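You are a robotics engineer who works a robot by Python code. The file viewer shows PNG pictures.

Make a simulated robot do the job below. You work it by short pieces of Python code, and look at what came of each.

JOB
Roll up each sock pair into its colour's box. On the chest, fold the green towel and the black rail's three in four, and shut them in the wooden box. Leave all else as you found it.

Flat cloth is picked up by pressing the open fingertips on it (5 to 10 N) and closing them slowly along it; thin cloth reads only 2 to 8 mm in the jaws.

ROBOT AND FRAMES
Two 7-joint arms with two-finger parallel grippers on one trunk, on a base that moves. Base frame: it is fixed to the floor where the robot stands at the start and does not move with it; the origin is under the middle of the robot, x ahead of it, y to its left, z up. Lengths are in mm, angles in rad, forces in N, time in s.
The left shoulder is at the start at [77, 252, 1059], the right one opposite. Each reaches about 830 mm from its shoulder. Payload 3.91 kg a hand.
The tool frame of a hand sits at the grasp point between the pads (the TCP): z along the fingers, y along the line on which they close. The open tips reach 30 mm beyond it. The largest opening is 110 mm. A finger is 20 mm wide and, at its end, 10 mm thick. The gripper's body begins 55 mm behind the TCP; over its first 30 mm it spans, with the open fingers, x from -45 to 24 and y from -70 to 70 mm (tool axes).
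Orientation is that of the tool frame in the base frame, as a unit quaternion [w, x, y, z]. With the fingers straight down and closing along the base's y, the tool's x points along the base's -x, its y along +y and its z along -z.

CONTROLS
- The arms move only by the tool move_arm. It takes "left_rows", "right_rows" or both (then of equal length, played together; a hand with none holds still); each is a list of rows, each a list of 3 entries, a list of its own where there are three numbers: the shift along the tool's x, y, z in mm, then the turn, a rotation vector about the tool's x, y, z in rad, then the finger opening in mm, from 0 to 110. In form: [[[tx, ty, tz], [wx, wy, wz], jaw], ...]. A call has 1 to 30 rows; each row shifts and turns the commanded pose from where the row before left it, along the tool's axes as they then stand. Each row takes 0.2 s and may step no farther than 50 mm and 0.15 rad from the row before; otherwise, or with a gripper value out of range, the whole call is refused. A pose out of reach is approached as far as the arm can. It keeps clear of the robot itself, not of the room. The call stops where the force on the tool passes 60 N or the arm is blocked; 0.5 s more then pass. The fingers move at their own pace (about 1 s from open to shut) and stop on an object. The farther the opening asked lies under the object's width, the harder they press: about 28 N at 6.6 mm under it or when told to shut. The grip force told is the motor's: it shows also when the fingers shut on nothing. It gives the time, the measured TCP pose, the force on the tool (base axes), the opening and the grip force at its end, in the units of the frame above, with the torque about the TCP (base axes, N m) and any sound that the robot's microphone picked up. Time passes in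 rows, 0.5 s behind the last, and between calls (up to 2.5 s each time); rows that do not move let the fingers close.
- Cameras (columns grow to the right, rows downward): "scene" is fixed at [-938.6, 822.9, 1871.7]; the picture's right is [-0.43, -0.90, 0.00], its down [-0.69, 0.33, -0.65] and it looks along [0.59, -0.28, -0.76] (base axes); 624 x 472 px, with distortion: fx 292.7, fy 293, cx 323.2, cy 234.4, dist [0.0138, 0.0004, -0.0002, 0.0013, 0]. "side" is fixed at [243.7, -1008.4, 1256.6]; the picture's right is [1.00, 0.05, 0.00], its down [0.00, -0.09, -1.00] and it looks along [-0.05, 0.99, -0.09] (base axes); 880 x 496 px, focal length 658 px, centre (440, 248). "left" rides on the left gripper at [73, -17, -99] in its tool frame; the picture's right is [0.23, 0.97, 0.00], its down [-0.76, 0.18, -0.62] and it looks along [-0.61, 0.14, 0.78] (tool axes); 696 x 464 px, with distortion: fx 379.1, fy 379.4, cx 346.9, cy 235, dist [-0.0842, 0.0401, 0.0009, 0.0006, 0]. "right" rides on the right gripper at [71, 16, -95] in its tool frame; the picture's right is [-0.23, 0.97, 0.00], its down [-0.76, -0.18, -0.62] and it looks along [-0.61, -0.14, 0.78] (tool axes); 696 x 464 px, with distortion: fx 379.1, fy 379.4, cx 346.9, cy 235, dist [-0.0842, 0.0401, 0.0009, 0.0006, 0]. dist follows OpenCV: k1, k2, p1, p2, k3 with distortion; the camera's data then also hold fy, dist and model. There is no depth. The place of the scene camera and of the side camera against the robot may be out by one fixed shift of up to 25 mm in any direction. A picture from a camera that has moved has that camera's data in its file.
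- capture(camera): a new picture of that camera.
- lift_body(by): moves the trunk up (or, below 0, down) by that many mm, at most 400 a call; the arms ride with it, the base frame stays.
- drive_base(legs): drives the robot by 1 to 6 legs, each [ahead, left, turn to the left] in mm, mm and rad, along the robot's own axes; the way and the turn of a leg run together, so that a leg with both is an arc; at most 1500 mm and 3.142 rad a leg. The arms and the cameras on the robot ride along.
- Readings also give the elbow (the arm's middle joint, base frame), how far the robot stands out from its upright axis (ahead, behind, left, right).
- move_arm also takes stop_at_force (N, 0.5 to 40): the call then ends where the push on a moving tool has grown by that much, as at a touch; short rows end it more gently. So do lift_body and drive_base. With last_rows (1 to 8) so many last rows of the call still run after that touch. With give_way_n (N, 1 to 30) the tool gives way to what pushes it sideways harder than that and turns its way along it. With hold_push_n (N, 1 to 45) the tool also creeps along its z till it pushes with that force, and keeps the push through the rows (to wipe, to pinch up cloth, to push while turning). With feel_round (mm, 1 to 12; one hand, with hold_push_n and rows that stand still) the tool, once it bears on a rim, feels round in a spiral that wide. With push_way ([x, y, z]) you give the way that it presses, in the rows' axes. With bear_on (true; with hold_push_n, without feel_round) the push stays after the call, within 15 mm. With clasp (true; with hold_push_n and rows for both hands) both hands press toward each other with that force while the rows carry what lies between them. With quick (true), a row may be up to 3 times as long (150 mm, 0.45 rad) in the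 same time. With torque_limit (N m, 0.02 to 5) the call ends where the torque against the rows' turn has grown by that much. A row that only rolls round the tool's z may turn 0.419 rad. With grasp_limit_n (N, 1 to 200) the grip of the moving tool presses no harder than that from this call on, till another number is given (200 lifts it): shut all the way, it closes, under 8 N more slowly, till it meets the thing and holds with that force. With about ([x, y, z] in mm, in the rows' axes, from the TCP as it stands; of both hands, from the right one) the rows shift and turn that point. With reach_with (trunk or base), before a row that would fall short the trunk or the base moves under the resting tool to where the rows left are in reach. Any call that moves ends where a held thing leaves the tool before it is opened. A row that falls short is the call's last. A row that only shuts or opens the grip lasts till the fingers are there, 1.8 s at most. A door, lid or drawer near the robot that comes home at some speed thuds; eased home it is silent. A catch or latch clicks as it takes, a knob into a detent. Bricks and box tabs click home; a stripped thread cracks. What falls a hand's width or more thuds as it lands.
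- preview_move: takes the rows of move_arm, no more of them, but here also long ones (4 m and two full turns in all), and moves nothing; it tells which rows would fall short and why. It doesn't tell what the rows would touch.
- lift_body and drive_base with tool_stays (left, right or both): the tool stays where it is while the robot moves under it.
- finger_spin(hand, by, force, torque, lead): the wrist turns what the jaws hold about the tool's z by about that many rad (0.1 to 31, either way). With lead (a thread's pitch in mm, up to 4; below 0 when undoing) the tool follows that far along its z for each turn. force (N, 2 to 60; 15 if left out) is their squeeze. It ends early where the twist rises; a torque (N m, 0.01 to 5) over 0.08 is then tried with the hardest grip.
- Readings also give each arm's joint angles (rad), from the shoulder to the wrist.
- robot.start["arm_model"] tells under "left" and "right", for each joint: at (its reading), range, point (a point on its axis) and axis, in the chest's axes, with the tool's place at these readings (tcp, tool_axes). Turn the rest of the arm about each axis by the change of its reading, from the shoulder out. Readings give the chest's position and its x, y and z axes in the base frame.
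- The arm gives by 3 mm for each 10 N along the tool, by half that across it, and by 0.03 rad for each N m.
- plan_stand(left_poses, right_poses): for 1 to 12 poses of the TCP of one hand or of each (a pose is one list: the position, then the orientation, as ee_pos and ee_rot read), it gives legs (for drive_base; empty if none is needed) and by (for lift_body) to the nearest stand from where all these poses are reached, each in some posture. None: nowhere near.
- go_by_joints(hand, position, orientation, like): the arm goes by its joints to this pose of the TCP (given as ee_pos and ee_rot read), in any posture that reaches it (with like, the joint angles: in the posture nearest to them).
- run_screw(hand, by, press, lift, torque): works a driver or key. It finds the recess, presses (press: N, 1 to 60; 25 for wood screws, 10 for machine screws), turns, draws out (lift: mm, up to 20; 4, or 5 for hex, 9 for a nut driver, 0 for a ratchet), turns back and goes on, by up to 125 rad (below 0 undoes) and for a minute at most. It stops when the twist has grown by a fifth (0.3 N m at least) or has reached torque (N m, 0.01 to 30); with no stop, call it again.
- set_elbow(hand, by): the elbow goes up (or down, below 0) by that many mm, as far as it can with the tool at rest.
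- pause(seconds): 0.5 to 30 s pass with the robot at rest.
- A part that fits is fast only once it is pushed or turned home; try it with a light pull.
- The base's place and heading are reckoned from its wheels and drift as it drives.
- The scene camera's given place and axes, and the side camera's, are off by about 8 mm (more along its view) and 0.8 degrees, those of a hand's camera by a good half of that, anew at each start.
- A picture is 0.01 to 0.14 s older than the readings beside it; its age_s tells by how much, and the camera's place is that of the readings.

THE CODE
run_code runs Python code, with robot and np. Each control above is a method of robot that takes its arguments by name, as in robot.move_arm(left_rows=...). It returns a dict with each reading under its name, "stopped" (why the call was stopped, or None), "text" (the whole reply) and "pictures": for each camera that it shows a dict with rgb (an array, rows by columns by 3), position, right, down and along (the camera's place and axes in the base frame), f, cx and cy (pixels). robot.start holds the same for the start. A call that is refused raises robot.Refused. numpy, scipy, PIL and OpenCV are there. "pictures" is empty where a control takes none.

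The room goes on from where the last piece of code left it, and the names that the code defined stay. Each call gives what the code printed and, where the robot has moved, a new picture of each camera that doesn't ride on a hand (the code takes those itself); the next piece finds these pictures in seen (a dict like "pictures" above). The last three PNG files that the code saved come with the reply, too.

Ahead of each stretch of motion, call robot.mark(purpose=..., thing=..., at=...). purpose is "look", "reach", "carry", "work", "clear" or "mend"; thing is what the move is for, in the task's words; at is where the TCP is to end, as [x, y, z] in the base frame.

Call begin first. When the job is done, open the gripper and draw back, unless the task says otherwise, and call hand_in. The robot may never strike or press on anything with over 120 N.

Request:
begin()

```text
The code runs in /workdir/runs/start0.
time: 0.0
left_ee_pos: [513.1, 248.6, 1234.0]
left_ee_rot: [0.005, 0.003, 1.0, -0.003]
left_wrist_force: [0.0, 0.0, 0.0]
left_ft_torque: [0.0, 0.0, 0.0]
left_finger_gap: 110.0
left_grip_force: 0.1
left_joint angles: [2.965, 0.541, -1.813, 1.168, -0.984, 2.012, -2.473]
left_elbow: [286.1, 398.9, 1275.0]
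right_ee_pos: [410.2, -127.7, 1248.0]
right_ee_rot: [0.004, 0.001, 1.0, 0.001]
right_wrist_force: [0.0, 0.0, 0.0]
right_ft_torque: [0.0, 0.0, 0.0]
right_finger_gap: 110.0
right_grip_force: 0.1
right_joint angles: [2.962, 0.452, -1.527, 1.452, -0.833, 2.005, -1.951]
right_elbow: [289.2, -370.1, 1289.1]
trunk travel left (down, up): [-321.0, 193.0]
robot x, y, heading: [2.1, -0.7, 0.003]
stands out: [570.0, 310.0, 480.0, 440.0]
chest position: [60.5, -0.2, 1069.5]
chest axes: [[0.8437, 0.0, -0.5368], [0.0, 1.0, 0.0], [0.5368, 0.0, 0.8437]]
at 0 s; pictures: scene, side
```

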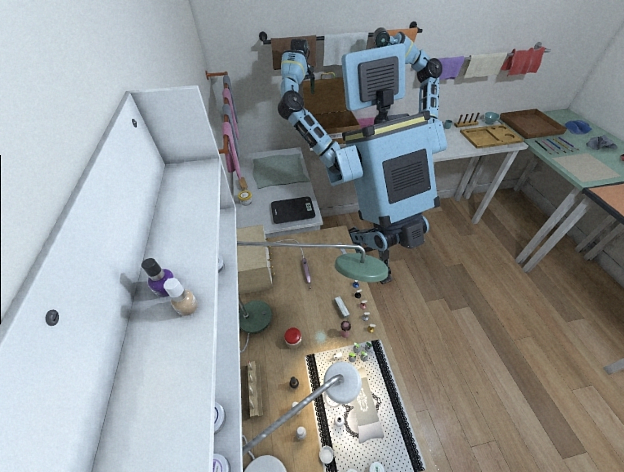

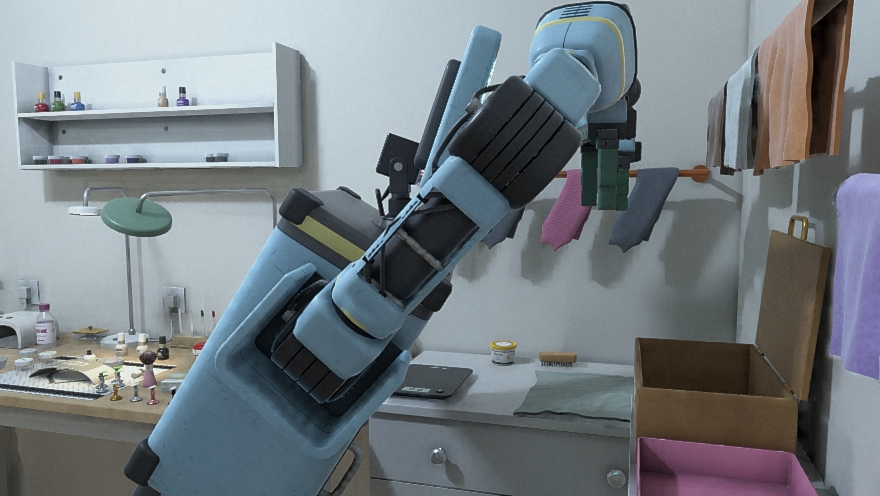

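```python
import numpy as np, cv2, os
from PIL import Image
print(robot.start.keys())
print(robot.start['arm_model'])
print(os.getcwd())
def save(p,name,scale=1):
    im=Image.fromarray(p['rgb'] if isinstance(p,dict) else p)
    if scale!=1: im=im.resize((int(im.width*scale),int(im.height*scale)),Image.LANCZOS)
    im.save(name)
P0={}
for c in ['left','right','scene','side']:
    r=robot.capture(camera=c)
    P0[c]=r['pictures'][c]
    print(c,{k:v for k,v in P0[c].items() if k!='rgb'})
save(P0['left'],'l.png',1.5);save(P0['right'],'r.png',1.5);save(P0['scene'],'s.png',2.5)
```

```text
dict_keys(['stopped', 'text', 'time', 'left_ee_pos', 'left_ee_rot', 'left_wrist_force', 'left_ft_torque', 'left_finger_gap', 'left_grip_force', 'left_joint angles', 'left_elbow', 'right_ee_pos', 'right_ee_rot', 'right_wrist_force', 'right_ft_torque', 'right_finger_gap', 'right_grip_force', 'right_joint angles', 'right_elbow', 'trunk travel left (down, up)', 'robot x, y, heading', 'stands out', 'chest position', 'chest axes', 'pictures', 'arm_model'])
{'left': {'at': [2.96497, 0.5414, -1.81305, 1.16728, -0.98384, 2.01236, -2.47261], 'range': [[-1.15192, 2.96706], [-0.40143, 2.56563], [-2.56563, 2.56563], [0.03491, 2.51327], [-2.86234, 2.86234], [-2.00713, 2.00713], [-3.00197, 3.00197]], 'point': [[20.0, 182.0, 0.0], [20.0, 252.0, 0.0], [35.0, 303.4, 84.2], [79.8, 398.5, 294.3], [115.3, 367.2, 385.5], [189.9, 249.6, 541.3], [219.8, 249.3, 495.2]], 'axis': [[0.0, -1.0, 0.0], [-0.9845, 0.0, 0.1757], [-0.1505, -0.5153, -0.8437], [0.934, 0.2056, -0.2922], [-0.3571, 0.5628, -0.7455], [0.5266, 0.7805, 0.337], [-0.5449, 0.0056, 0.8385]], 'slides': [False, False, False, False, False, False, False], 'tcp': [293.4, 248.6, 382.0], 'tool_axes': [[-0.8384, 0.0064, -0.5449], [0.0084, 1.0, -0.0012], [0.5449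, -0.0056, -0.8385]]}, 'right': {'at': [2.962, 0.45169, -1.52734, 1.45299, -0.832, 2.00469, -1.95128], 'range': [[-1.15192, 2.96706], [-0.40143, 2.56563], [-2.56563, 2.56563], [0.03491, 2.51327], [-2.86234, 2.86234], [-2.00713, 2.00713], [-3.00197, 3.00197]], 'point': [[20.0, -182.0, 0.0], [20.0, -252.0, 0.0], [36.0, -295.6, 88.4], [74.5, -370.3, 307.7], [84.5, -303.8, 385.4], [95.7, -128.0, 497.8], [125.6, -127.9, 451.6]], 'axis': [[0.0, -1.0, 0.0], [0.9839, 0.0, -0.1786], [0.1607, -0.4365, 0.8852], [-0.9864, -0.0391, 0.1597], [0.0537, 0.8413, 0.5379], [-0.7791, 0.3723, -0.5044], [0.5441, 0.002, -0.839]], 'slides': [False, False, False, False, False, False, False], 'tcp': [199.1, -127.7, 338.4], 'tool_axes': [[-0.839, 0.001, -0.5441], [-0.0002, 1.0, 0.0023], [0.5441, 0.002, -0.839]]}}
/workdir/runs/start0
left {'position': array([ 438.5,  231.5, 1332.5]), 'right': array([-0.2205,  0.9754, -0.0075]), 'down': array([0.7564, 0.1758, 0.6302]), 'along': array([ 0.616 ,  0.1333, -0.7765]), 'f': 379.1, 'cx': 346.9, 'cy': 235.0, 'fy': 379.4, 'dist': array([-0.0842,  0.0401,  0.0009,  0.0006,  0.    ]), 'model': 'radial', 'age_s': 0.093}
right {'position': array([ 339. , -111.5, 1343.3]), 'right': array([0.2285, 0.9735, 0.0045]), 'down': array([ 0.7554, -0.1802,  0.6299]), 'along': array([ 0.6141, -0.1406, -0.7767]), 'f': 379.1, 'cx': 346.9, 'cy': 235.0, 'fy': 379.4, 'dist': array([-0.0842,  0.0401,  0.0009,  0.0006,  0.    ]), 'model': 'radial', 'age_s': 0.073}
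scene {'position': array([-938.6,  822.9, 1871.7]), 'right': array([-0.4287, -0.9034,  0.    ]), 'down': array([-0.6863,  0.3257, -0.6503]), 'along': array([ 0.5875, -0.2788, -0.7597]), 'f': 292.7, 'cx': 323.2, 'cy': 234.4, 'fy': 293.0, 'dist': array([ 0.0138,  0.0004, -0.0002,  0.0013,  0.    ]), 'model': 'radial', 'age_s': 0.068}
side {'position': array([  243.7, -1008.4,  1256.6]), 'right': array([0.9988, 0.0487, 0.    ]), 'down': array([ 0.0046, -0.0939, -0.9956]), 'along': array([-0.0484,  0.9944, -0.094 ]), 'f': 657.7, 'cx': 440.0, 'cy': 248.0, 'age_s': 0.077}
at 0 s; pictures: l.png, r.png, s.png
```

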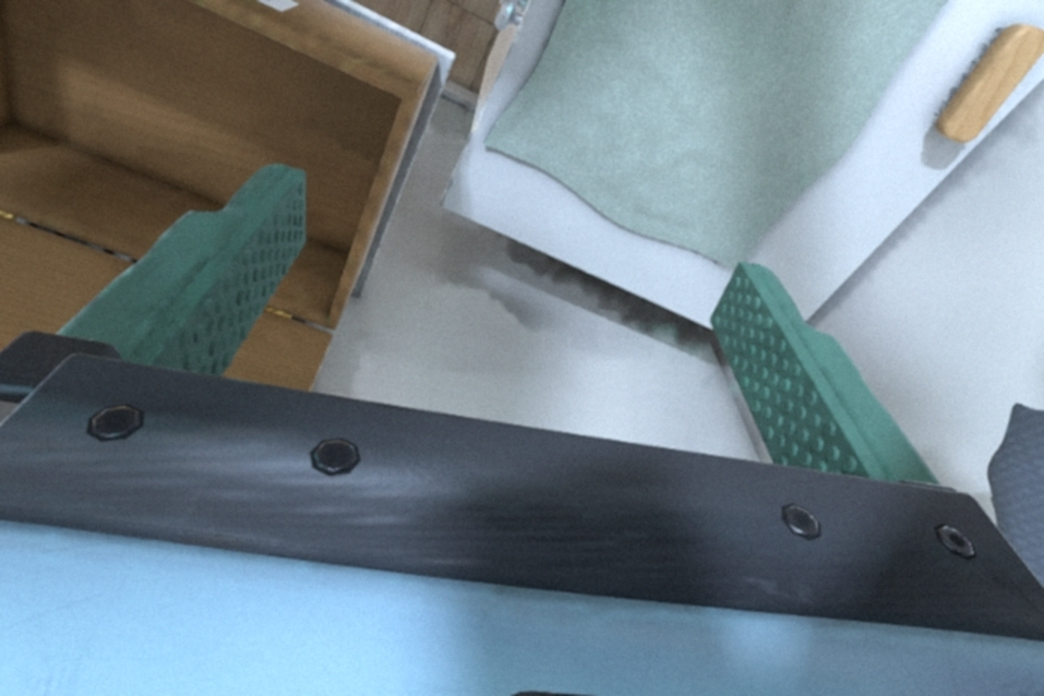

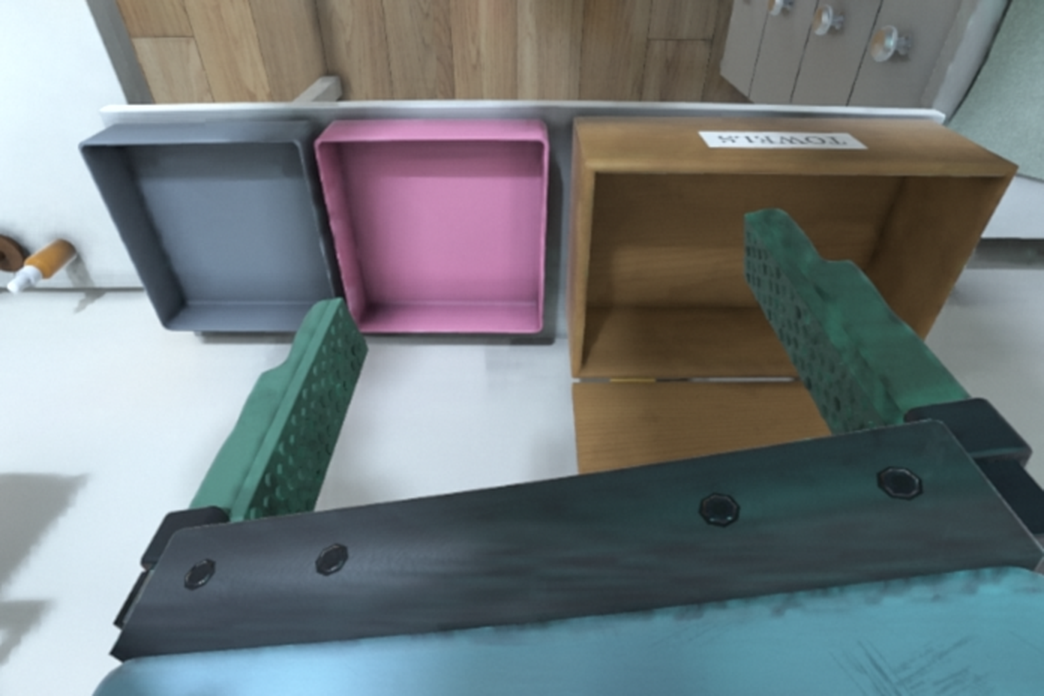

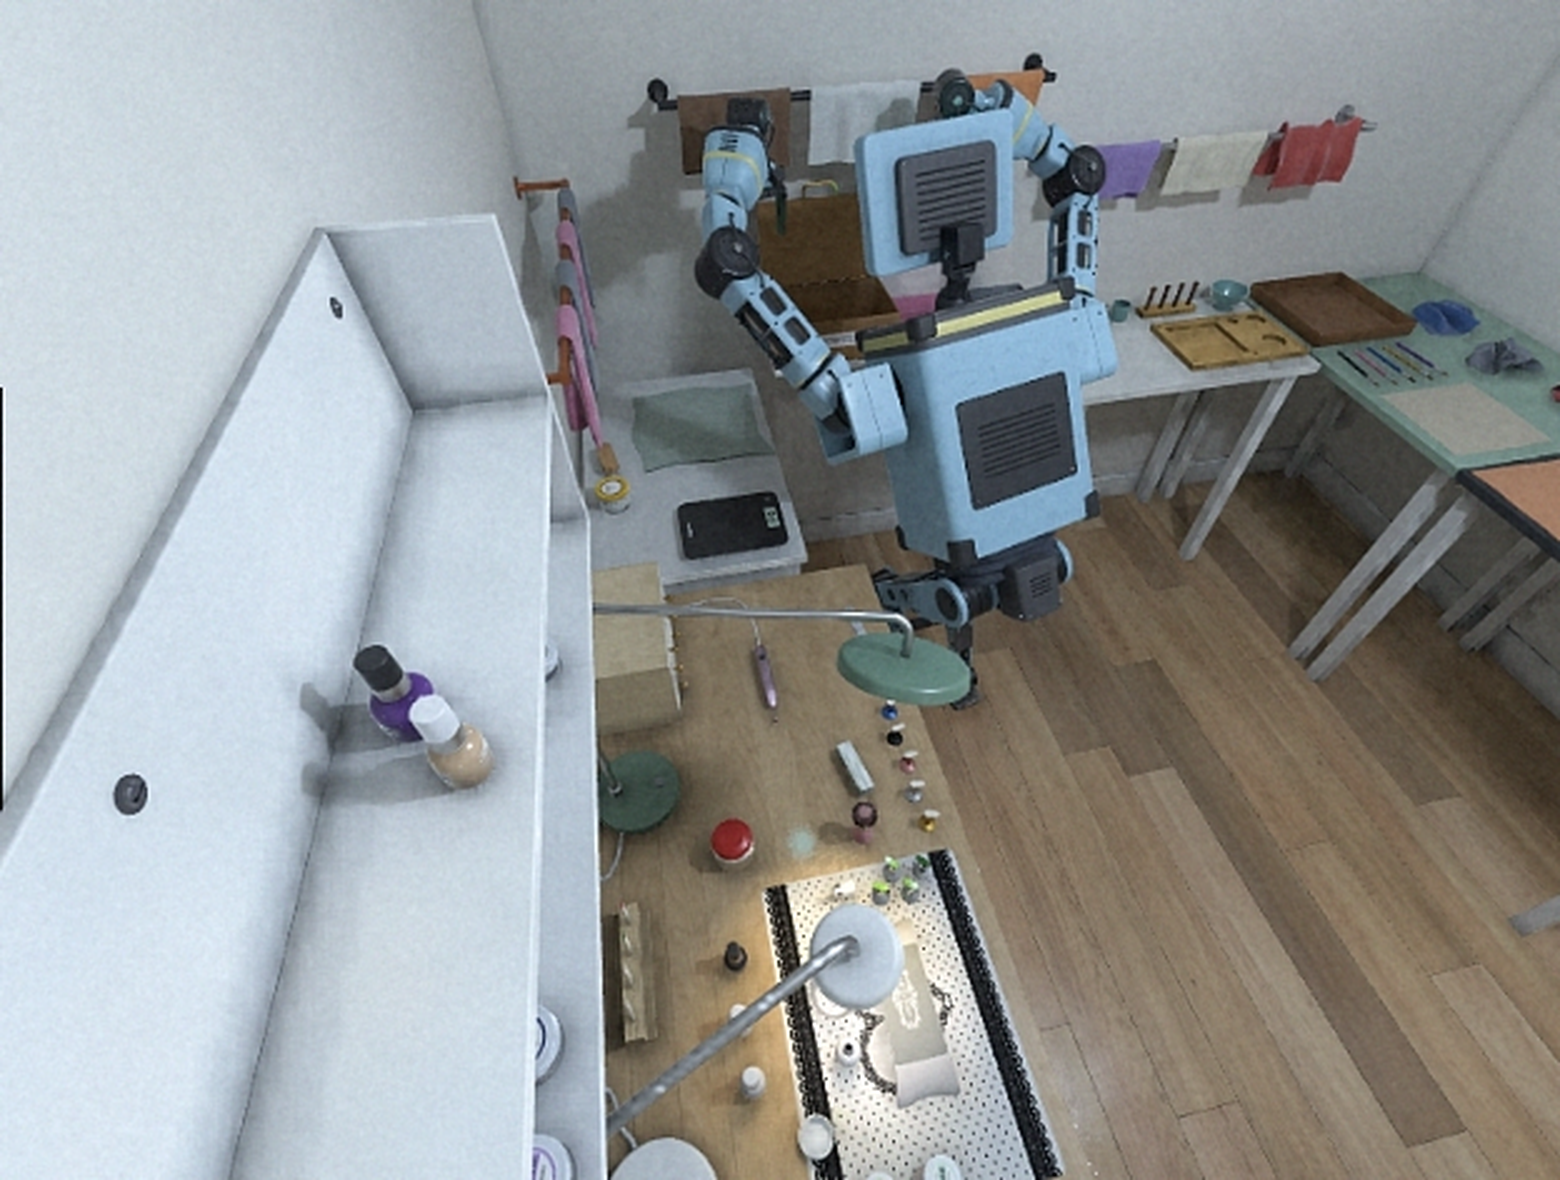

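```python
def crop(p,box,name,scale=4):
    im=Image.fromarray(p['rgb'] if isinstance(p,dict) else p).crop(box)
    im=im.resize((int(im.width*scale),int(im.height*scale)),Image.BICUBIC)
    a=np.array(im)
    # tick marks
    x0,y0,x1,y1=box
    step=20 if (x1-x0)<330 else 50
    for x in range((x0//step+1)*step,x1,step):
        X=int((x-x0+0.5)*scale)
        cv2.line(a,(X,0),(X,8),(255,255,0),1); cv2.putText(a,str(x),(X-12,20),cv2.FONT_HERSHEY_SIMPLEX,0.4,(255,255,0),1)
    for y in range((y0//step+1)*step,y1,step):
        Y=int((y-y0+0.5)*scale)
        cv2.line(a,(0,Y),(8,Y),(255,255,0),1); cv2.putText(a,str(y),(10,Y+4),cv2.FONT_HERSHEY_SIMPLEX,0.4,(255,255,0),1)
    Image.fromarray(a).save(name)
crop(P0['scene'],(190,10,450,250),'a.png',5)
crop(P0['side'],(440,0,880,260),'b.png',3)
crop(P0['side'],(360,200,880,496),'c.png',3)
```

```text
at 0 s; pictures: a.png, b.png, c.png
```

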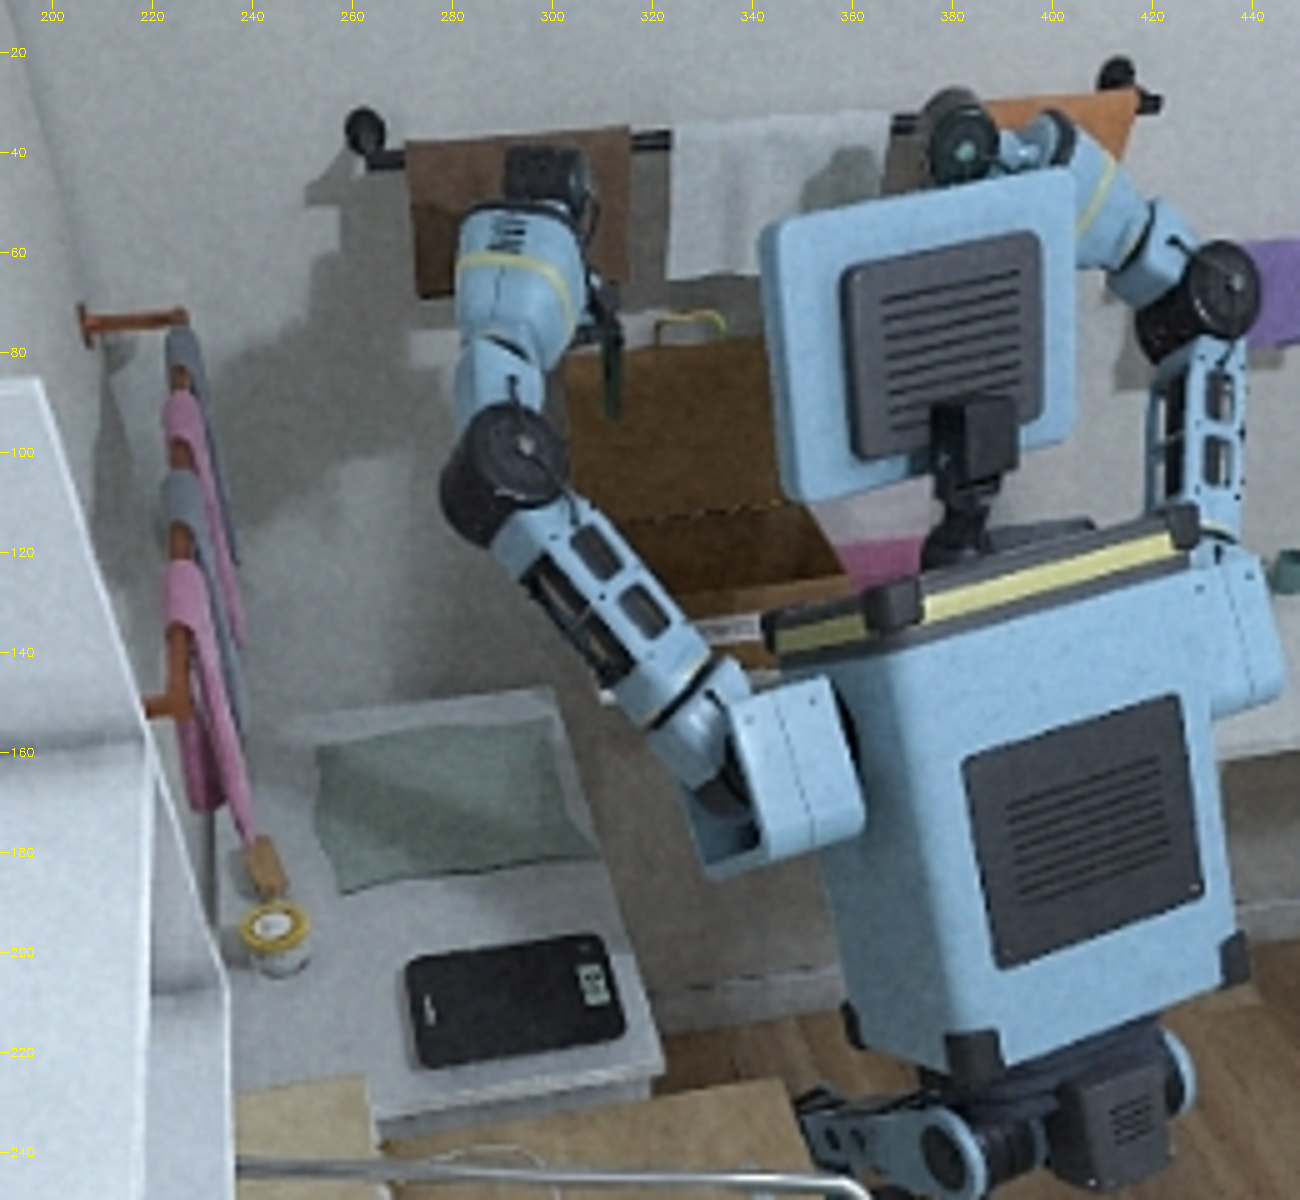

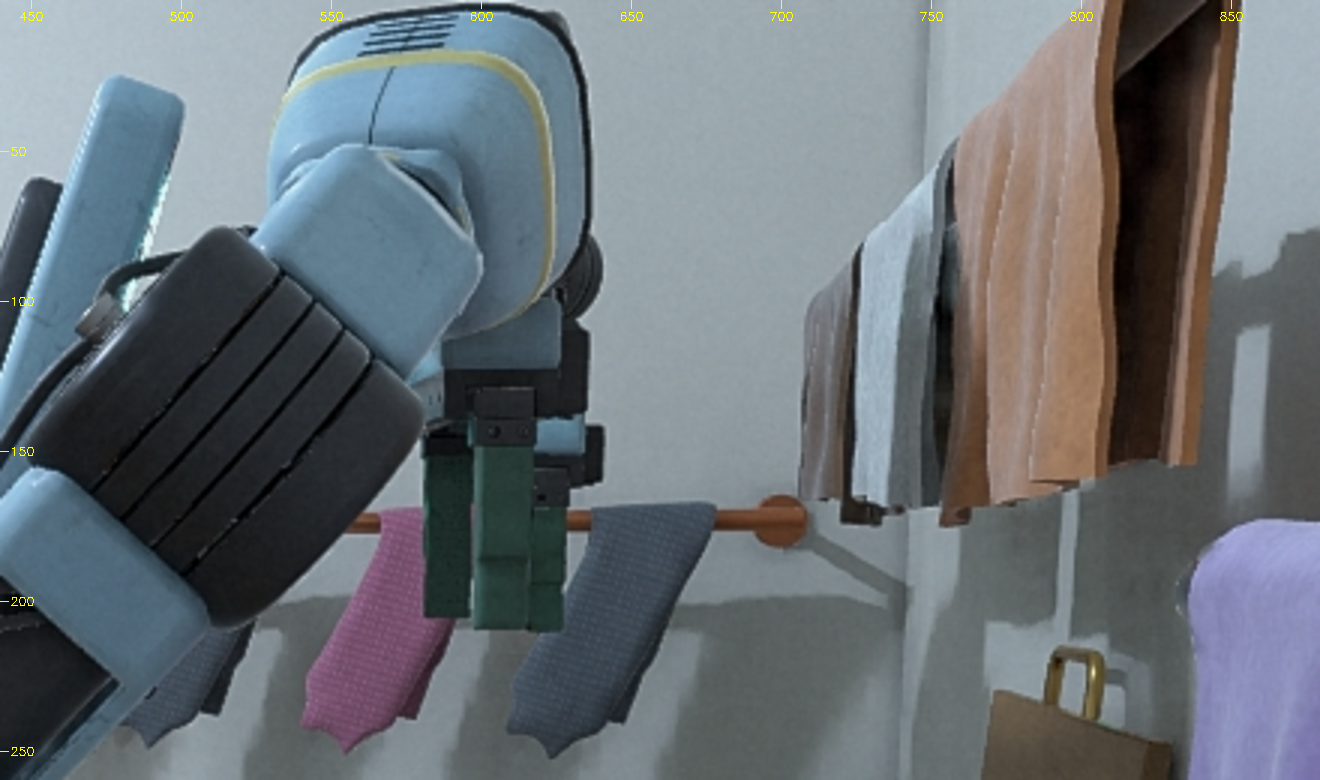

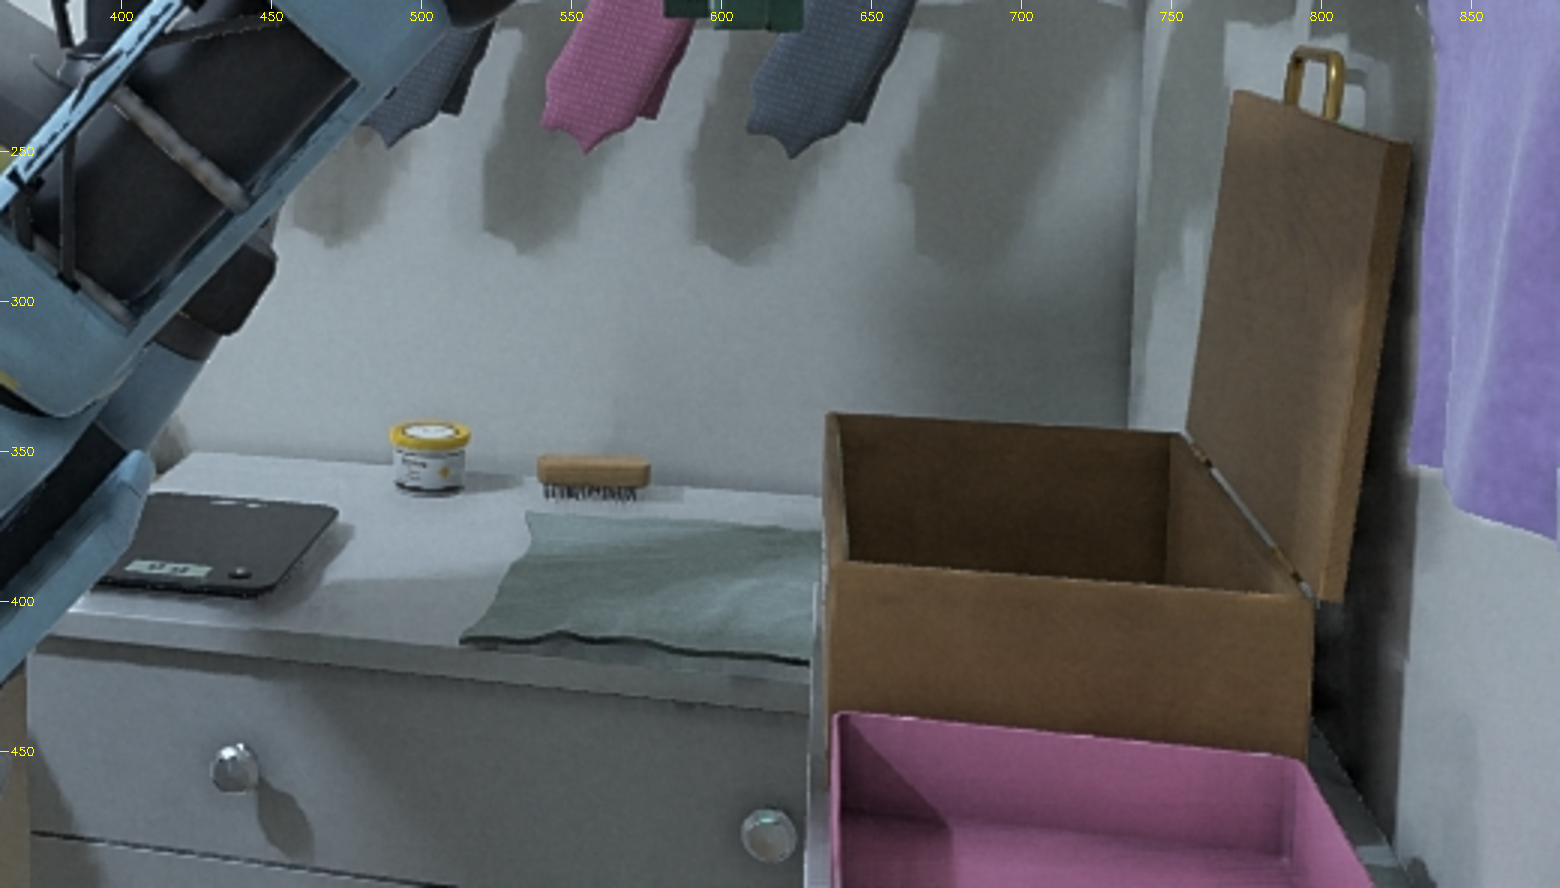

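```python
from scipy.spatial.transform import Rotation as Rot
np.set_printoptions(precision=1,suppress=True,linewidth=150)
def Kof(p): return np.array([[p['f'],0,p['cx']],[0,p.get('fy',p['f']),p['cy']],[0,0,1.]])
def Dof(p): return np.array(p.get('dist',np.zeros(5)),float)
def Rof(p): return np.array([p['right'],p['down'],p['along']],float)
def ray(p,u,v):
    n=cv2.undistortPointsIter(np.array([[[u,v]]],float),Kof(p),Dof(p),None,None,(3,50,1e-9))[0,0]
    d=Rof(p).T@np.array([n[0],n[1],1.]); return np.array(p['position'],float),d/np.linalg.norm(d)
def onplane(p,u,v,val,ax=2):
    o,d=ray(p,u,v); return o+d*(val-o[ax])/d[ax]
def tri(*obs):
    A=np.zeros((3,3));b=np.zeros(3);rs=[]
    for p,u,v in obs:
        o,d=ray(p,u,v);M=np.eye(3)-np.outer(d,d);A+=M;b+=M@o;rs.append((o,M))
    x=np.linalg.solve(A,b); return x,np.array([np.linalg.norm(M@(x-o)) for o,M in rs])
def proj(p,X):
    X=np.atleast_2d(np.array(X,float)); c=(X-p['position'])@Rof(p).T
    uv,_=cv2.projectPoints(c,np.zeros(3),np.zeros(3),Kof(p),Dof(p)); return uv[:,0,:]
sc,sd,L,R=P0['scene'],P0['side'],P0['left'],P0['right']
def a(x,y): return (sc,190+x/5-.5,10+y/5-.5)
def b(x,y): return (sd,440+x/3-.5,y/3-.5)
def c(x,y): return (sd,360+x/3-.5,200+y/3-.5)
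def l(x,y): return (L,x/1.5-.2,y/1.5-.2)
def r_(x,y): return (R,x/1.5-.2,y/1.5-.2)
print('towel near-left',tri(a(601,859),c(460,640)))
print('towel far-left',tri(a(340,893),c(526,514)))
print('towel near right',tri(a(548,724),l(487,147)))
print('towel far right',tri(a(316,746),l(733,266)))
print('chest FR',tri(a(553,688),l(443,205)))
print('jar lid',tri(a(275,925),c(430,430)))
print('brush',tri(a(266,865),c(594,460),l(990,83)))
print('box FL top',tri(c(828,412),r_(1018,166),l(437,57)))
print('box FR top',tri(c(832,562),r_(579,164),a(850,577)))
print('box BR top',tri(c(1312,598),r_(572,378),a(806,503)))
print('box BL top',tri(c(1185,432),l(334,330)))
print('lid top left',tri(c(1234,90),a(565,355)))
print('pink FL',tri(c(835,713),r_(548,140)))
print('pink BL',tri(c(1302,759),r_(542,333)))
print('orange rail end',tri(b(795,520),a(180,318)))
print('orange rail wall',tri(b(778,521),a(84,323)))
print('grey sock toe',tri(b(552,757),a(238,565)))
print('pink sock toe',tri(b(346,752),a(243,643)))
print('brown towel top left',tri(b(815,295),a(406,142)))
print('brown towel bot left',tri(b(800,498),a(418,298)))
print('white top left',tri(b(865,245),a(672,122)))
print('white bot left',tri(b(855,505),a(668,280)))
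print('scale near right',tri(c(272,592),a(605,935)))
print('scale far right',tri(c(338,508),a(405,958)))
```

```text
towel near-left (array([321.9, 318.3, 780.9]), array([11.6, 11.6]))
towel far-left (array([393.8, 612. , 784.5]), array([14., 14.]))
towel near right (array([653.1, 241.9, 726. ]), array([4.6, 4.6]))
towel far right (array([715.1, 547.4, 745.7]), array([2.1, 2.1]))
chest FR (array([729.4, 204.3, 726.1]), array([3.5, 3.5]))
jar lid (array([316.7, 699.6, 833. ]), array([15.2, 15.2]))
brush (array([459.2, 671.6, 805. ]), array([18.6, 22.5, 10.7]))
box FL top (array([535.5, 190.7, 979. ]), array([ 8.3, 11.2, 19.2]))
box FR top (array([478.2, -95. , 962.9]), array([12.3, 11.9, 16.5]))
box BR top (array([ 671.6, -137.5,  962. ]), array([13.8,  7.5, 19.2]))
box BL top (array([733.6, 143.4, 980.5]), array([4., 4.]))
lid top left (array([ 753.8,  156.3, 1164.6]), array([18.2, 18.2]))
pink FL (array([ 477.2, -121.5,  914.4]), array([4.9, 4.9]))
pink BL (array([ 660.7, -164.2,  912.9]), array([0.2, 0.2]))
orange rail end (array([ 781.6,  577.4, 1266.9]), array([21.7, 21.7]))
orange rail wall (array([ 800.9,  672.3, 1269.1]), array([20.4, 20.4]))
grey sock toe (array([ 604.5,  606. , 1081.1]), array([17.6, 17.6]))
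pink sock toe (array([ 443.5,  642.4, 1083.3]), array([15.2, 15.2]))
brown towel top left (array([ 706.7,  330.1, 1411.2]), array([18., 18.]))
brown towel bot left (array([ 702.5,  339.7, 1276.2]), array([22.2, 22.2]))
white top left (array([ 641.7,   68.4, 1408. ]), array([12.9, 12.9]))
white bot left (array([ 641.3,   74.6, 1268.4]), array([18., 18.]))
scale near right (array([188.6, 373. , 793.9]), array([13.4, 13.4]))
scale far right (array([238.6, 583.7, 798.6]), array([10.5, 10.5]))
at 0 s; pictures: none, as the robot has not moved
```

```python
crop(P0['right'],(340,0,696,280),'a.png',4)
crop(P0['right'],(0,0,380,260),'b.png',4)
crop(P0['scene'],(290,100,560,330),'c.png',5)
```

```text
at 0 s; pictures: a.png, b.png, c.png
```

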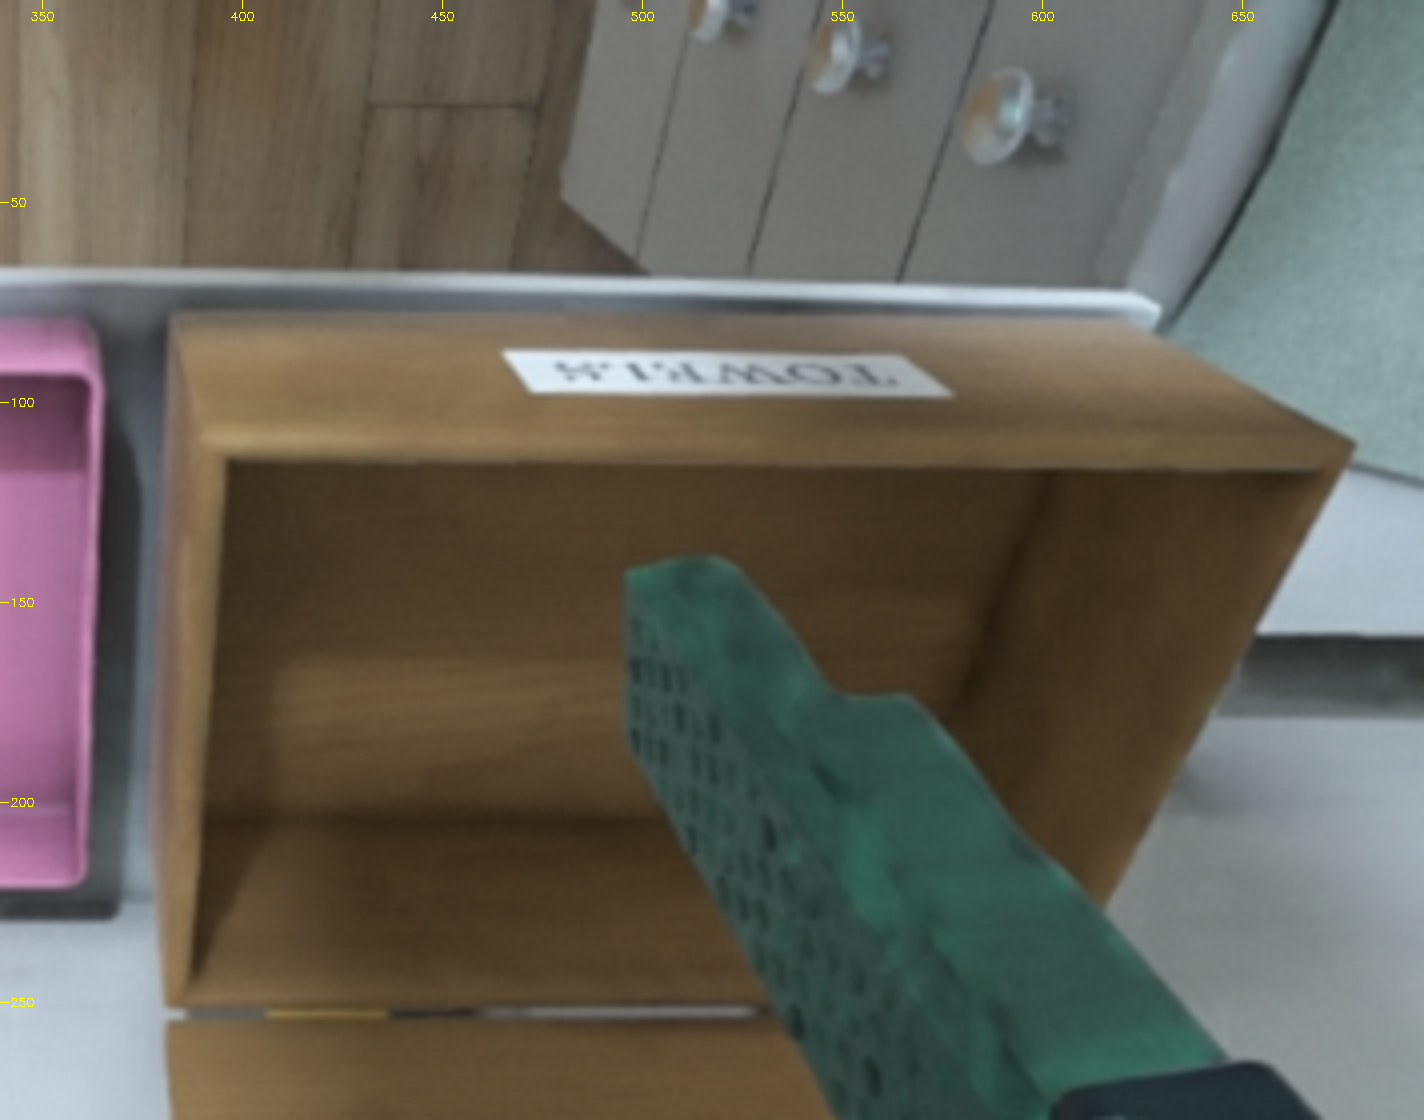

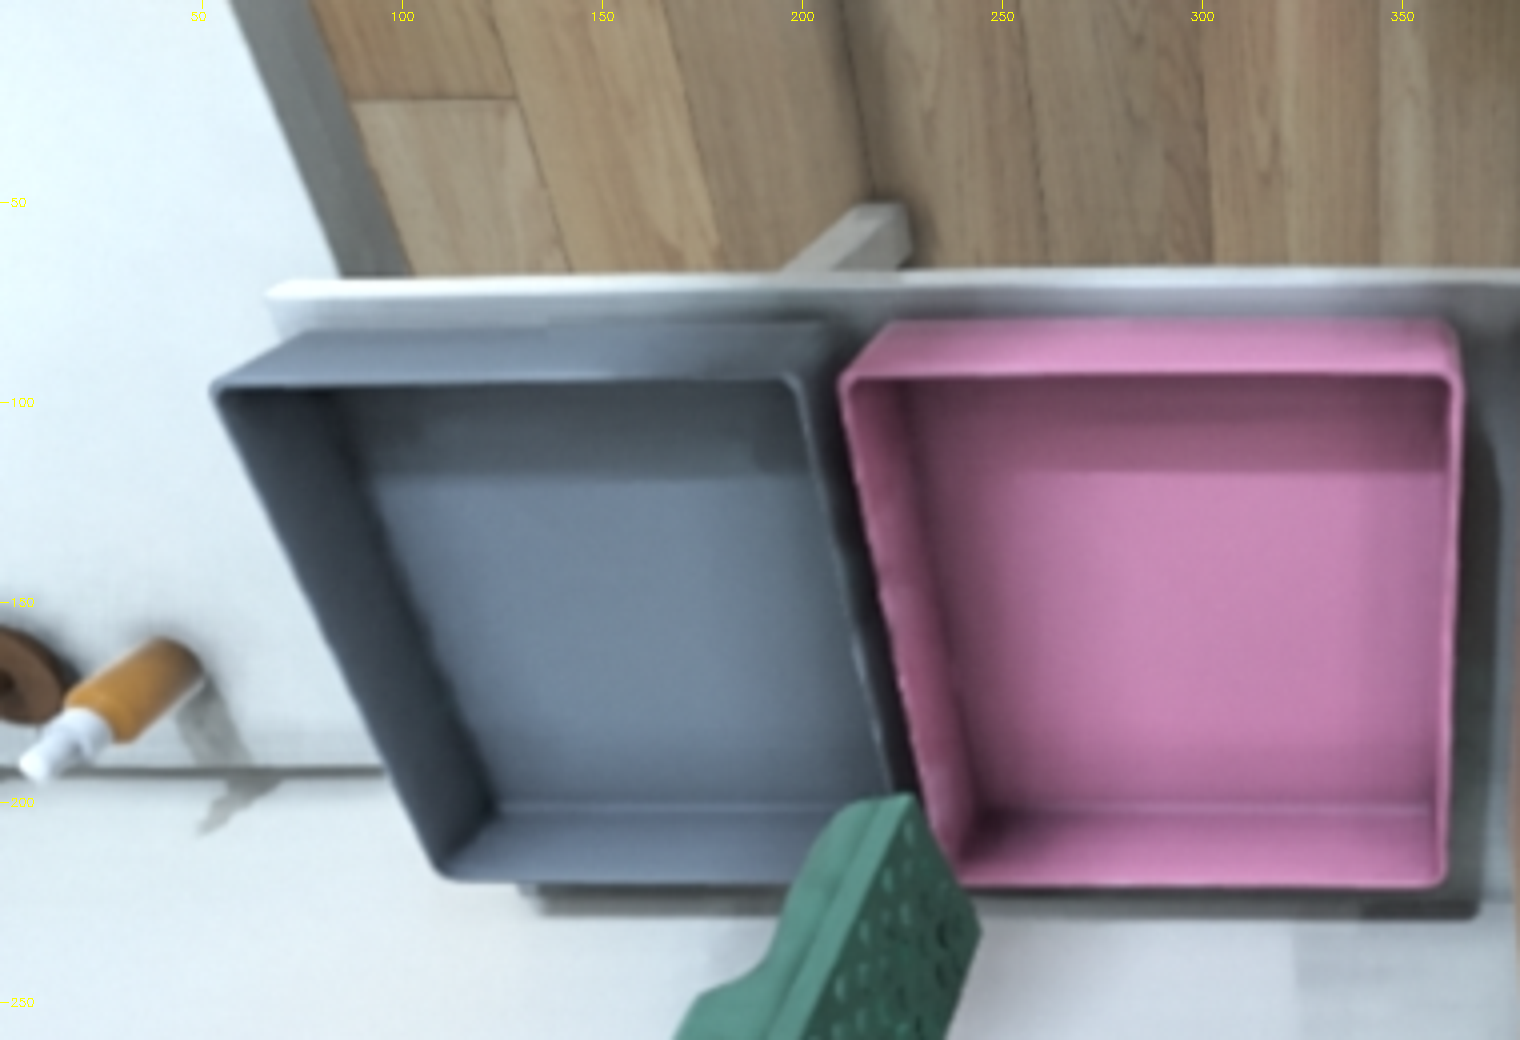

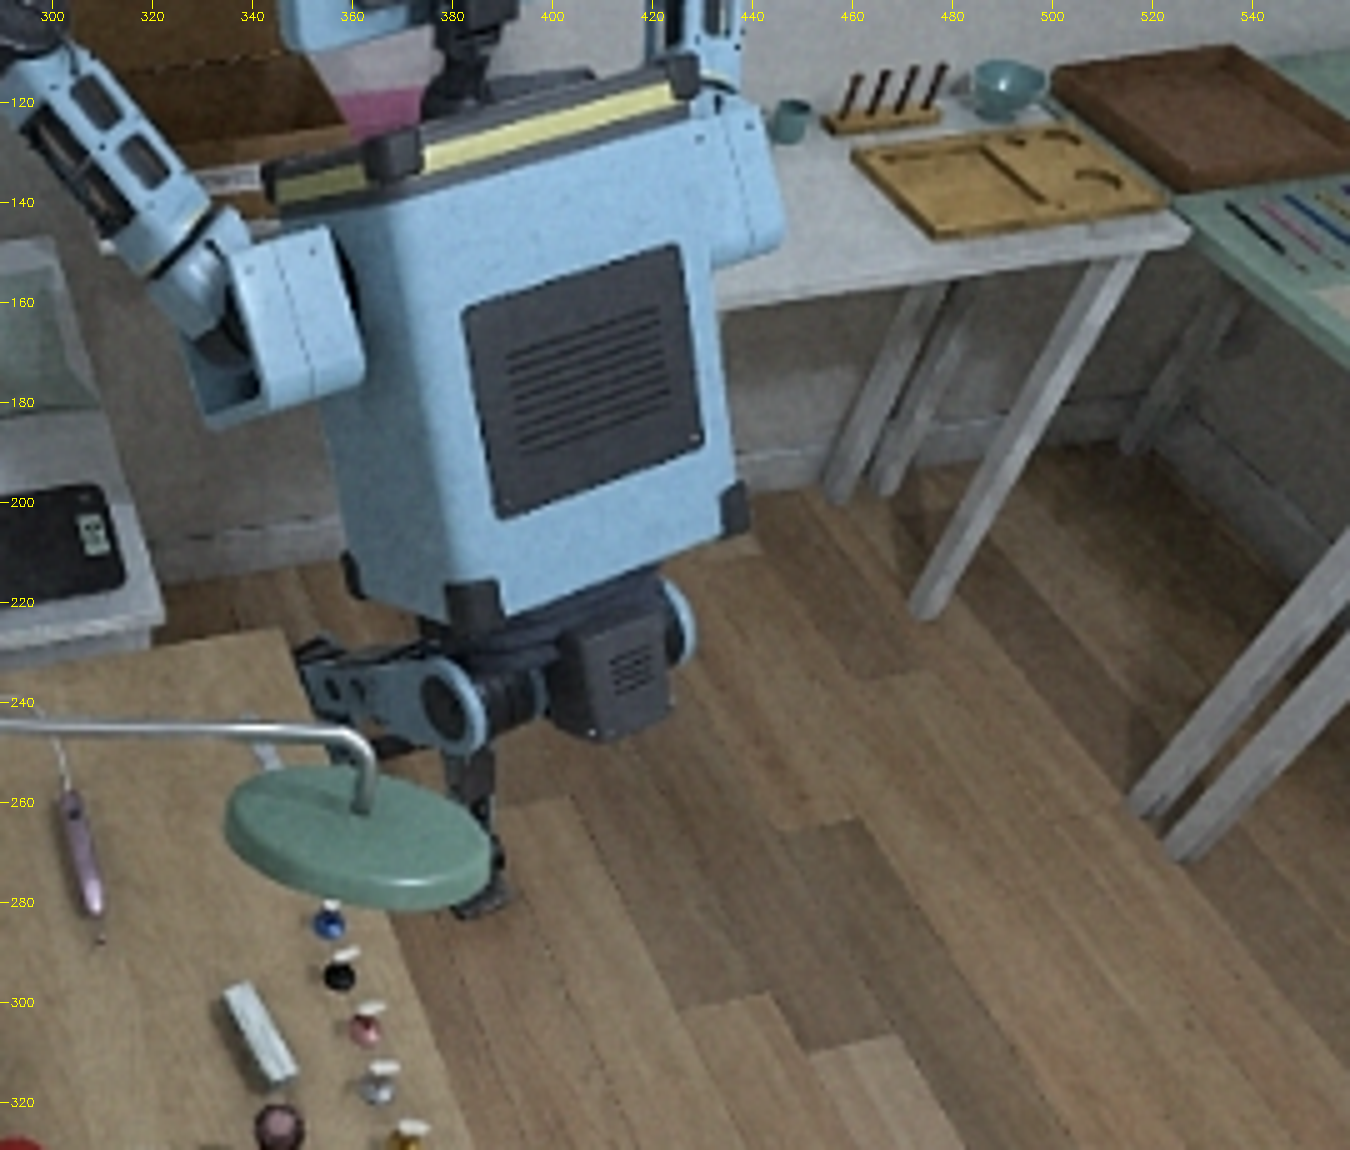

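```python
from scipy.optimize import least_squares
def Rz(t): return np.array([[np.cos(t),-np.sin(t),0],[np.sin(t),np.cos(t),0],[0,0,1.]])
for k in P0: P0[k]['cam']=k; P0[k]['stand']=0
def ra(x,y): return (R,340+x/4-.5,y/4-.5)
def rb(x,y): return (R,x/4-.5,y/4-.5)
def sc2(x,y): return (sc,290+x/5-.5,100+y/5-.5)
OBS=[]  # (point spec, [obs])
def ob(spec,*o): OBS.append((spec,o))
ob(('t1x','t1y','chz+4'),a(601,859),c(460,638))
ob(('t2x','t2y','chz+4'),a(340,893),c(526,514))
ob(('t3x','t3y','chz+4'),a(548,724),l(487,147))
ob(('t4x','t4y','chz+4'),a(316,746),l(733,266))
ob(('chx1','chy0','chz'),a(553,688),l(443,205))
ob(('chx0','chy0','chz'),a(664,1060))
ob(('chx0','chy1','chz'),c(192,453))
ob(('jx','jy','jz'),a(275,925),c(430,430))
ob(('brx','bry','brz'),a(266,862),c(594,459),l(992,83))
ob(('bx0','by1','bz1'),c(828,412),ra(1356,443),l(437,57))
ob(('bx0','by0','bz1'),c(832,562),ra(188,428),a(850,577))
ob(('bx1','by0','bz1'),c(1312,598),ra(165,1006),a(806,503))
ob(('bx1','by1','bz1'),c(1185,432),l(334,330))
ob(('bx0','by0','shz'),ra(170,315))
ob(('lidx','by1','lidz'),c(1234,90),a(565,355))
ob(('px0','py1','pz1'),c(832,712),rb(1462,372))
ob(('px1','py1','pz1'),c(1305,759),rb(1446,886))
ob(('px0','py0','pz1'),rb(838,374))
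ob(('px0','py1','shz'),rb(1452,318))
ob(('px0','gy1','pz1'),rb(802,374))
ob(('px0','gy0','pz1'),rb(207,386))
ob(('px1','gy0','pz1'),rb(440,881))
ob(('shx0','shy1','shz'),ra(1162,309),l(454,54))
ob(('shx0','shy0','shz'),rb(266,296))
ob(('orx1','ory','orz'),b(793,519),a(180,318))
ob(('orx1','wally','orz'),b(778,521),a(84,323))
ob(('orx0','ory','orz'),a(178,705))
ob(('g2x','g2y','g2z'),b(552,757),a(238,565))
ob(('p2x','p2y','p2z'),b(346,752),a(243,643))
ob(('g1x','g1y','g1z'),b(150,747),a(244,730))
ob(('brtx','brty','rtz'),b(815,295),a(406,142))
ob(('brbx','brby','brbz'),b(800,498),a(418,298))
ob(('brtx','whty','rtz'),b(865,245),a(672,122))
ob(('whbx','whby','whbz'),b(855,505),a(668,280))
ob(('scx1','scy0','scz'),c(272,590),a(605,935))
ob(('scx1b','scy1','scz'),c(340,508),a(403,958))
ob(('kx','ky','kz'),c(769,835),ra(995,117))
ob(('chbx','chby',0),ra(560,198))
ob(('lgx','lgy',0),rb(908,203))
ob(('ntx1','nty0','ntz'),sc2(283,628))
ob(('wallx','wally','cz1'),b(930,10))
ob(('wallx','wally','cz2'),c(1130,420))
ob(('wallx','wally','cz3'),a(15,20))
# robot's own finger tips (base frame): right hand's near finger, tip centre of outer face
BOBS=[(np.array([410.0,-127.7-65,1218]),b(503,628)),(np.array([410.0,-127.7+55,1218]),b(447,617)),(np.array([513,248.6-65,1204]),b(547,630)),(np.array([513,248.6-60,1204]),a(612,418))]
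init=dict(chz=760,bz1=970,shz=850,pz1=910,ntz=780)
PRI={'ntz':(780,20)}
def corr(p,V):
    cam=p['cam']; q=dict(p); Rm=Rof(p)
    dr=np.array([V[cam+'_r%d'%i] for i in range(3)]); dt=np.array([V[cam+'_t%d'%i] for i in range(3)])
    pos=np.array(p['position'],float)+Rm.T@dt
    Rm=Rot.from_rotvec(dr).as_matrix()@Rm
    if cam in('scene','side'): pos=pos+np.array([V['s%d'%i] for i in range(3)])
    elif p['stand']:
        s=p['stand']; Z=Rz(V.get('st%d_a'%s,0)); pos=Z@pos+np.array([V.get('st%d_x'%s,0),V.get('st%d_y'%s,0),0]); Rm=Rm@Z.T
    # to room frame
    Z=Rz(-V['th']); pos=Z@pos; Rm=Rm@Z.T
    q['position']=pos; q['right'],q['down'],q['along']=Rm
    return q
def val(s,V):
    if not isinstance(s,str): return s
    if '+' in s: n,k=s.split('+'); return V[n]+float(k)
    return V[s]
V={'th':-0.21}
for cam in P0:
    for i in range(3):
        V[cam+'_r%d'%i]=0;V[cam+'_t%d'%i]=0
        h=cam in('left','right')
        PRI[cam+'_r%d'%i]=(0,0.006 if h else 0.01);PRI[cam+'_t%d'%i]=(0,4 if h else 6)
for i in range(3): V['s%d'%i]=0;PRI['s%d'%i]=(0,12)
def solve(verbose=True):
    for spec,o in OBS:
        if all((not isinstance(s,str)) or s.split('+')[0] in V for s in spec): continue
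        oo=[(corr(p,V),u,v) for p,u,v in o]
        if len(o)>1: x=tri(*oo)[0]
        else:
            x=None
            for ax in (2,0,1):
                s=spec[ax]
                if not isinstance(s,str) or s.split('+')[0] in V: x=onplane(*oo[0],val(s,V),ax);break
                if s in init: x=onplane(*oo[0],init[s],ax);break
            if x is None: x=onplane(*oo[0],700,0)
        for s,xx in zip(spec,x):
            if isinstance(s,str) and s.split('+')[0] not in V: V[s.split('+')[0]]=xx
    names=list(V)
    def res(x,rep=False):
        W=dict(zip(names,x)); out=[]; cache={}
        def cc(p):
            if id(p) not in cache: cache[id(p)]=corr(p,W)
            return cache[id(p)]
        for spec,o in OBS:
            X=[val(s,W) for s in spec]
            for p,u,v in o:
                e=proj(cc(p),X)[0]-[u,v]; out+=list(e/1.0)
                if rep and np.abs(e).max()>2: print(spec,p['cam'],e)
        for X,(p,u,v) in BOBS:
            e=proj(cc(p),Rz(-W['th'])@X)[0]-[u,v]; out+=list(e/2.0)
            if rep: print('finger',p['cam'],e)
        for n,(m,s) in PRI.items():
            if n in W: out.append((W[n]-m)/s)
        return np.array(out)
    x0=np.array([V[n] for n in names],float)
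    xs=np.array([0.002 if (n=='th' or '_r' in n or n.endswith('_a')) else 1 for n in names])
    s=least_squares(res,x0,x_scale=xs,loss='soft_l1',max_nfev=60)
    V.update(dict(zip(names,s.x)))
    if verbose: res(s.x,True); print('cost',s.cost)
solve()
print({k:round(v,4 if ('_r' in k or k=='th') else 0) for k,v in V.items()})
```

```text
('bx0', 'by1', 'bz1') left [-8.  23.2]
('bx0', 'by0', 'bz1') right [ 2.3 -0.8]
('px0', 'py1', 'pz1') side [2.6 0. ]
('px0', 'py1', 'shz') right [0.8 2.2]
('shx0', 'shy0', 'shz') right [0.  2.2]
('brtx', 'whty', 'rtz') side [ 0.9 -2.9]
finger side [-0.6  0.4]
finger side [0.7 0.5]
finger side [ 0.  -1.3]
finger scene [ 0.4 -1.2]
cost 60.292190795956124
{'th': np.float64(-0.2356), 'left_r0': np.float64(-0.0021), 'left_t0': np.float64(-0.0), 'left_r1': np.float64(-0.0091), 'left_t1': np.float64(4.0), 'left_r2': np.float64(-0.0001), 'left_t2': np.float64(5.0), 'right_r0': np.float64(-0.0023), 'right_t0': np.float64(-2.0), 'right_r1': np.float64(0.0119), 'right_t1': np.float64(-2.0), 'right_r2': np.float64(0.0034), 'right_t2': np.float64(-14.0), 'scene_r0': np.float64(-0.015), 'scene_t0': np.float64(1.0), 'scene_r1': np.float64(-0.0025), 'scene_t1': np.float64(1.0), 'scene_r2': np.float64(-0.0066), 'scene_t2': np.float64(1.0), 'side_r0': np.float64(0.0058), 'side_t0': np.float64(1.0), 'side_r1': np.float64(0.0002), 'side_t1': np.float64(-0.0), 'side_r2': np.float64(-0.0052), 'side_t2': np.float64(1.0), 's0': np.float64(1.0), 's1': np.float64(1.0), 's2': np.float64(-4.0), 't1x': np.float64(250.0), 't1y': np.float64(370.0), 'chz': np.float64(780.0), 't2x': np.float64(251.0), 't2y': np.float64(674.0), 't3x': np.float64(559.0), 't3y': np.float64(384.0), 't4x': np.float64(557.0), 't4y': np.float64(683.0), 'chx1': np.float64(636.0), 'chy0': np.float64(369.0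), 'chx0': np.float64(-81.0), 'chy1': np.float64(806.0), 'jx': np.float64(157.0), 'jy': np.float64(741.0), 'jz': np.float64(833.0), 'brx': np.float64(297.0), 'bry': np.float64(748.0), 'brz': np.float64(814.0), 'bx0': np.float64(485.0), 'by1': np.float64(318.0), 'bz1': np.float64(968.0), 'by0': np.float64(9.0), 'bx1': np.float64(685.0), 'shz': np.float64(865.0), 'lidx': np.float64(703.0), 'lidz': np.float64(1168.0), 'px0': np.float64(490.0), 'py1': np.float64(-14.0), 'pz1': np.float64(905.0), 'px1': np.float64(680.0), 'py0': np.float64(-199.0), 'gy1': np.float64(-210.0), 'gy0': np.float64(-396.0), 'shx0': np.float64(478.0), 'shy1': np.float64(324.0), 'shy0': np.float64(-396.0), 'orx1': np.float64(631.0), 'ory': np.float64(733.0), 'orz': np.float64(1270.0), 'wally': np.float64(830.0), 'orx0': np.float64(-117.0), 'g2x': np.float64(456.0), 'g2y': np.float64(718.0), 'g2z': np.float64(1082.0), 'p2x': np.float64(292.0), 'p2y': np.float64(717.0), 'p2z': np.float64(1083.0), 'g1x': np.float64(127.0), 'g1y': np.float64(719.0), 'g1z': np.float64(1084.0), 'brtx': np.float64(614.0), 'brty': np.float64(475.0), 'rtz': np.float64(1411.0), 'brbx': np.float64(612.0), 'brby': np.float64(483.0), 'brbz': np.float64(1281.0), 'whty': np.float64(212.0), 'whbx': np.float64(612.0), 'whby': np.float64(211.0), 'whbz': np.float64(1272.0), 'scx1': np.float64(110.0), 'scy0': np.float64(394.0), 'scz': np.float64(797.0), 'scx1b': np.float64(108.0), 'scy1': np.float64(612.0), 'kx': np.float64(456.0), 'ky': np.float64(358.0), 'kz': np.float64(676.0), 'chbx': np.float64(636.0), 'chby': np.float64(402.0), 'lgx': np.float64(642.0), 'lgy': np.float64(-446.0), 'ntx1': np.float64(-130.0), 'nty0': np.float64(253.0), 'ntz': np.float64(780.0), 'wallx': np.float64(730.0), 'cz1': np.float64(1671.0), 'cz2': np.float64(858.0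), 'cz3': np.float64(1503.0)}
at 0 s; pictures: none, as the robot has not moved
```

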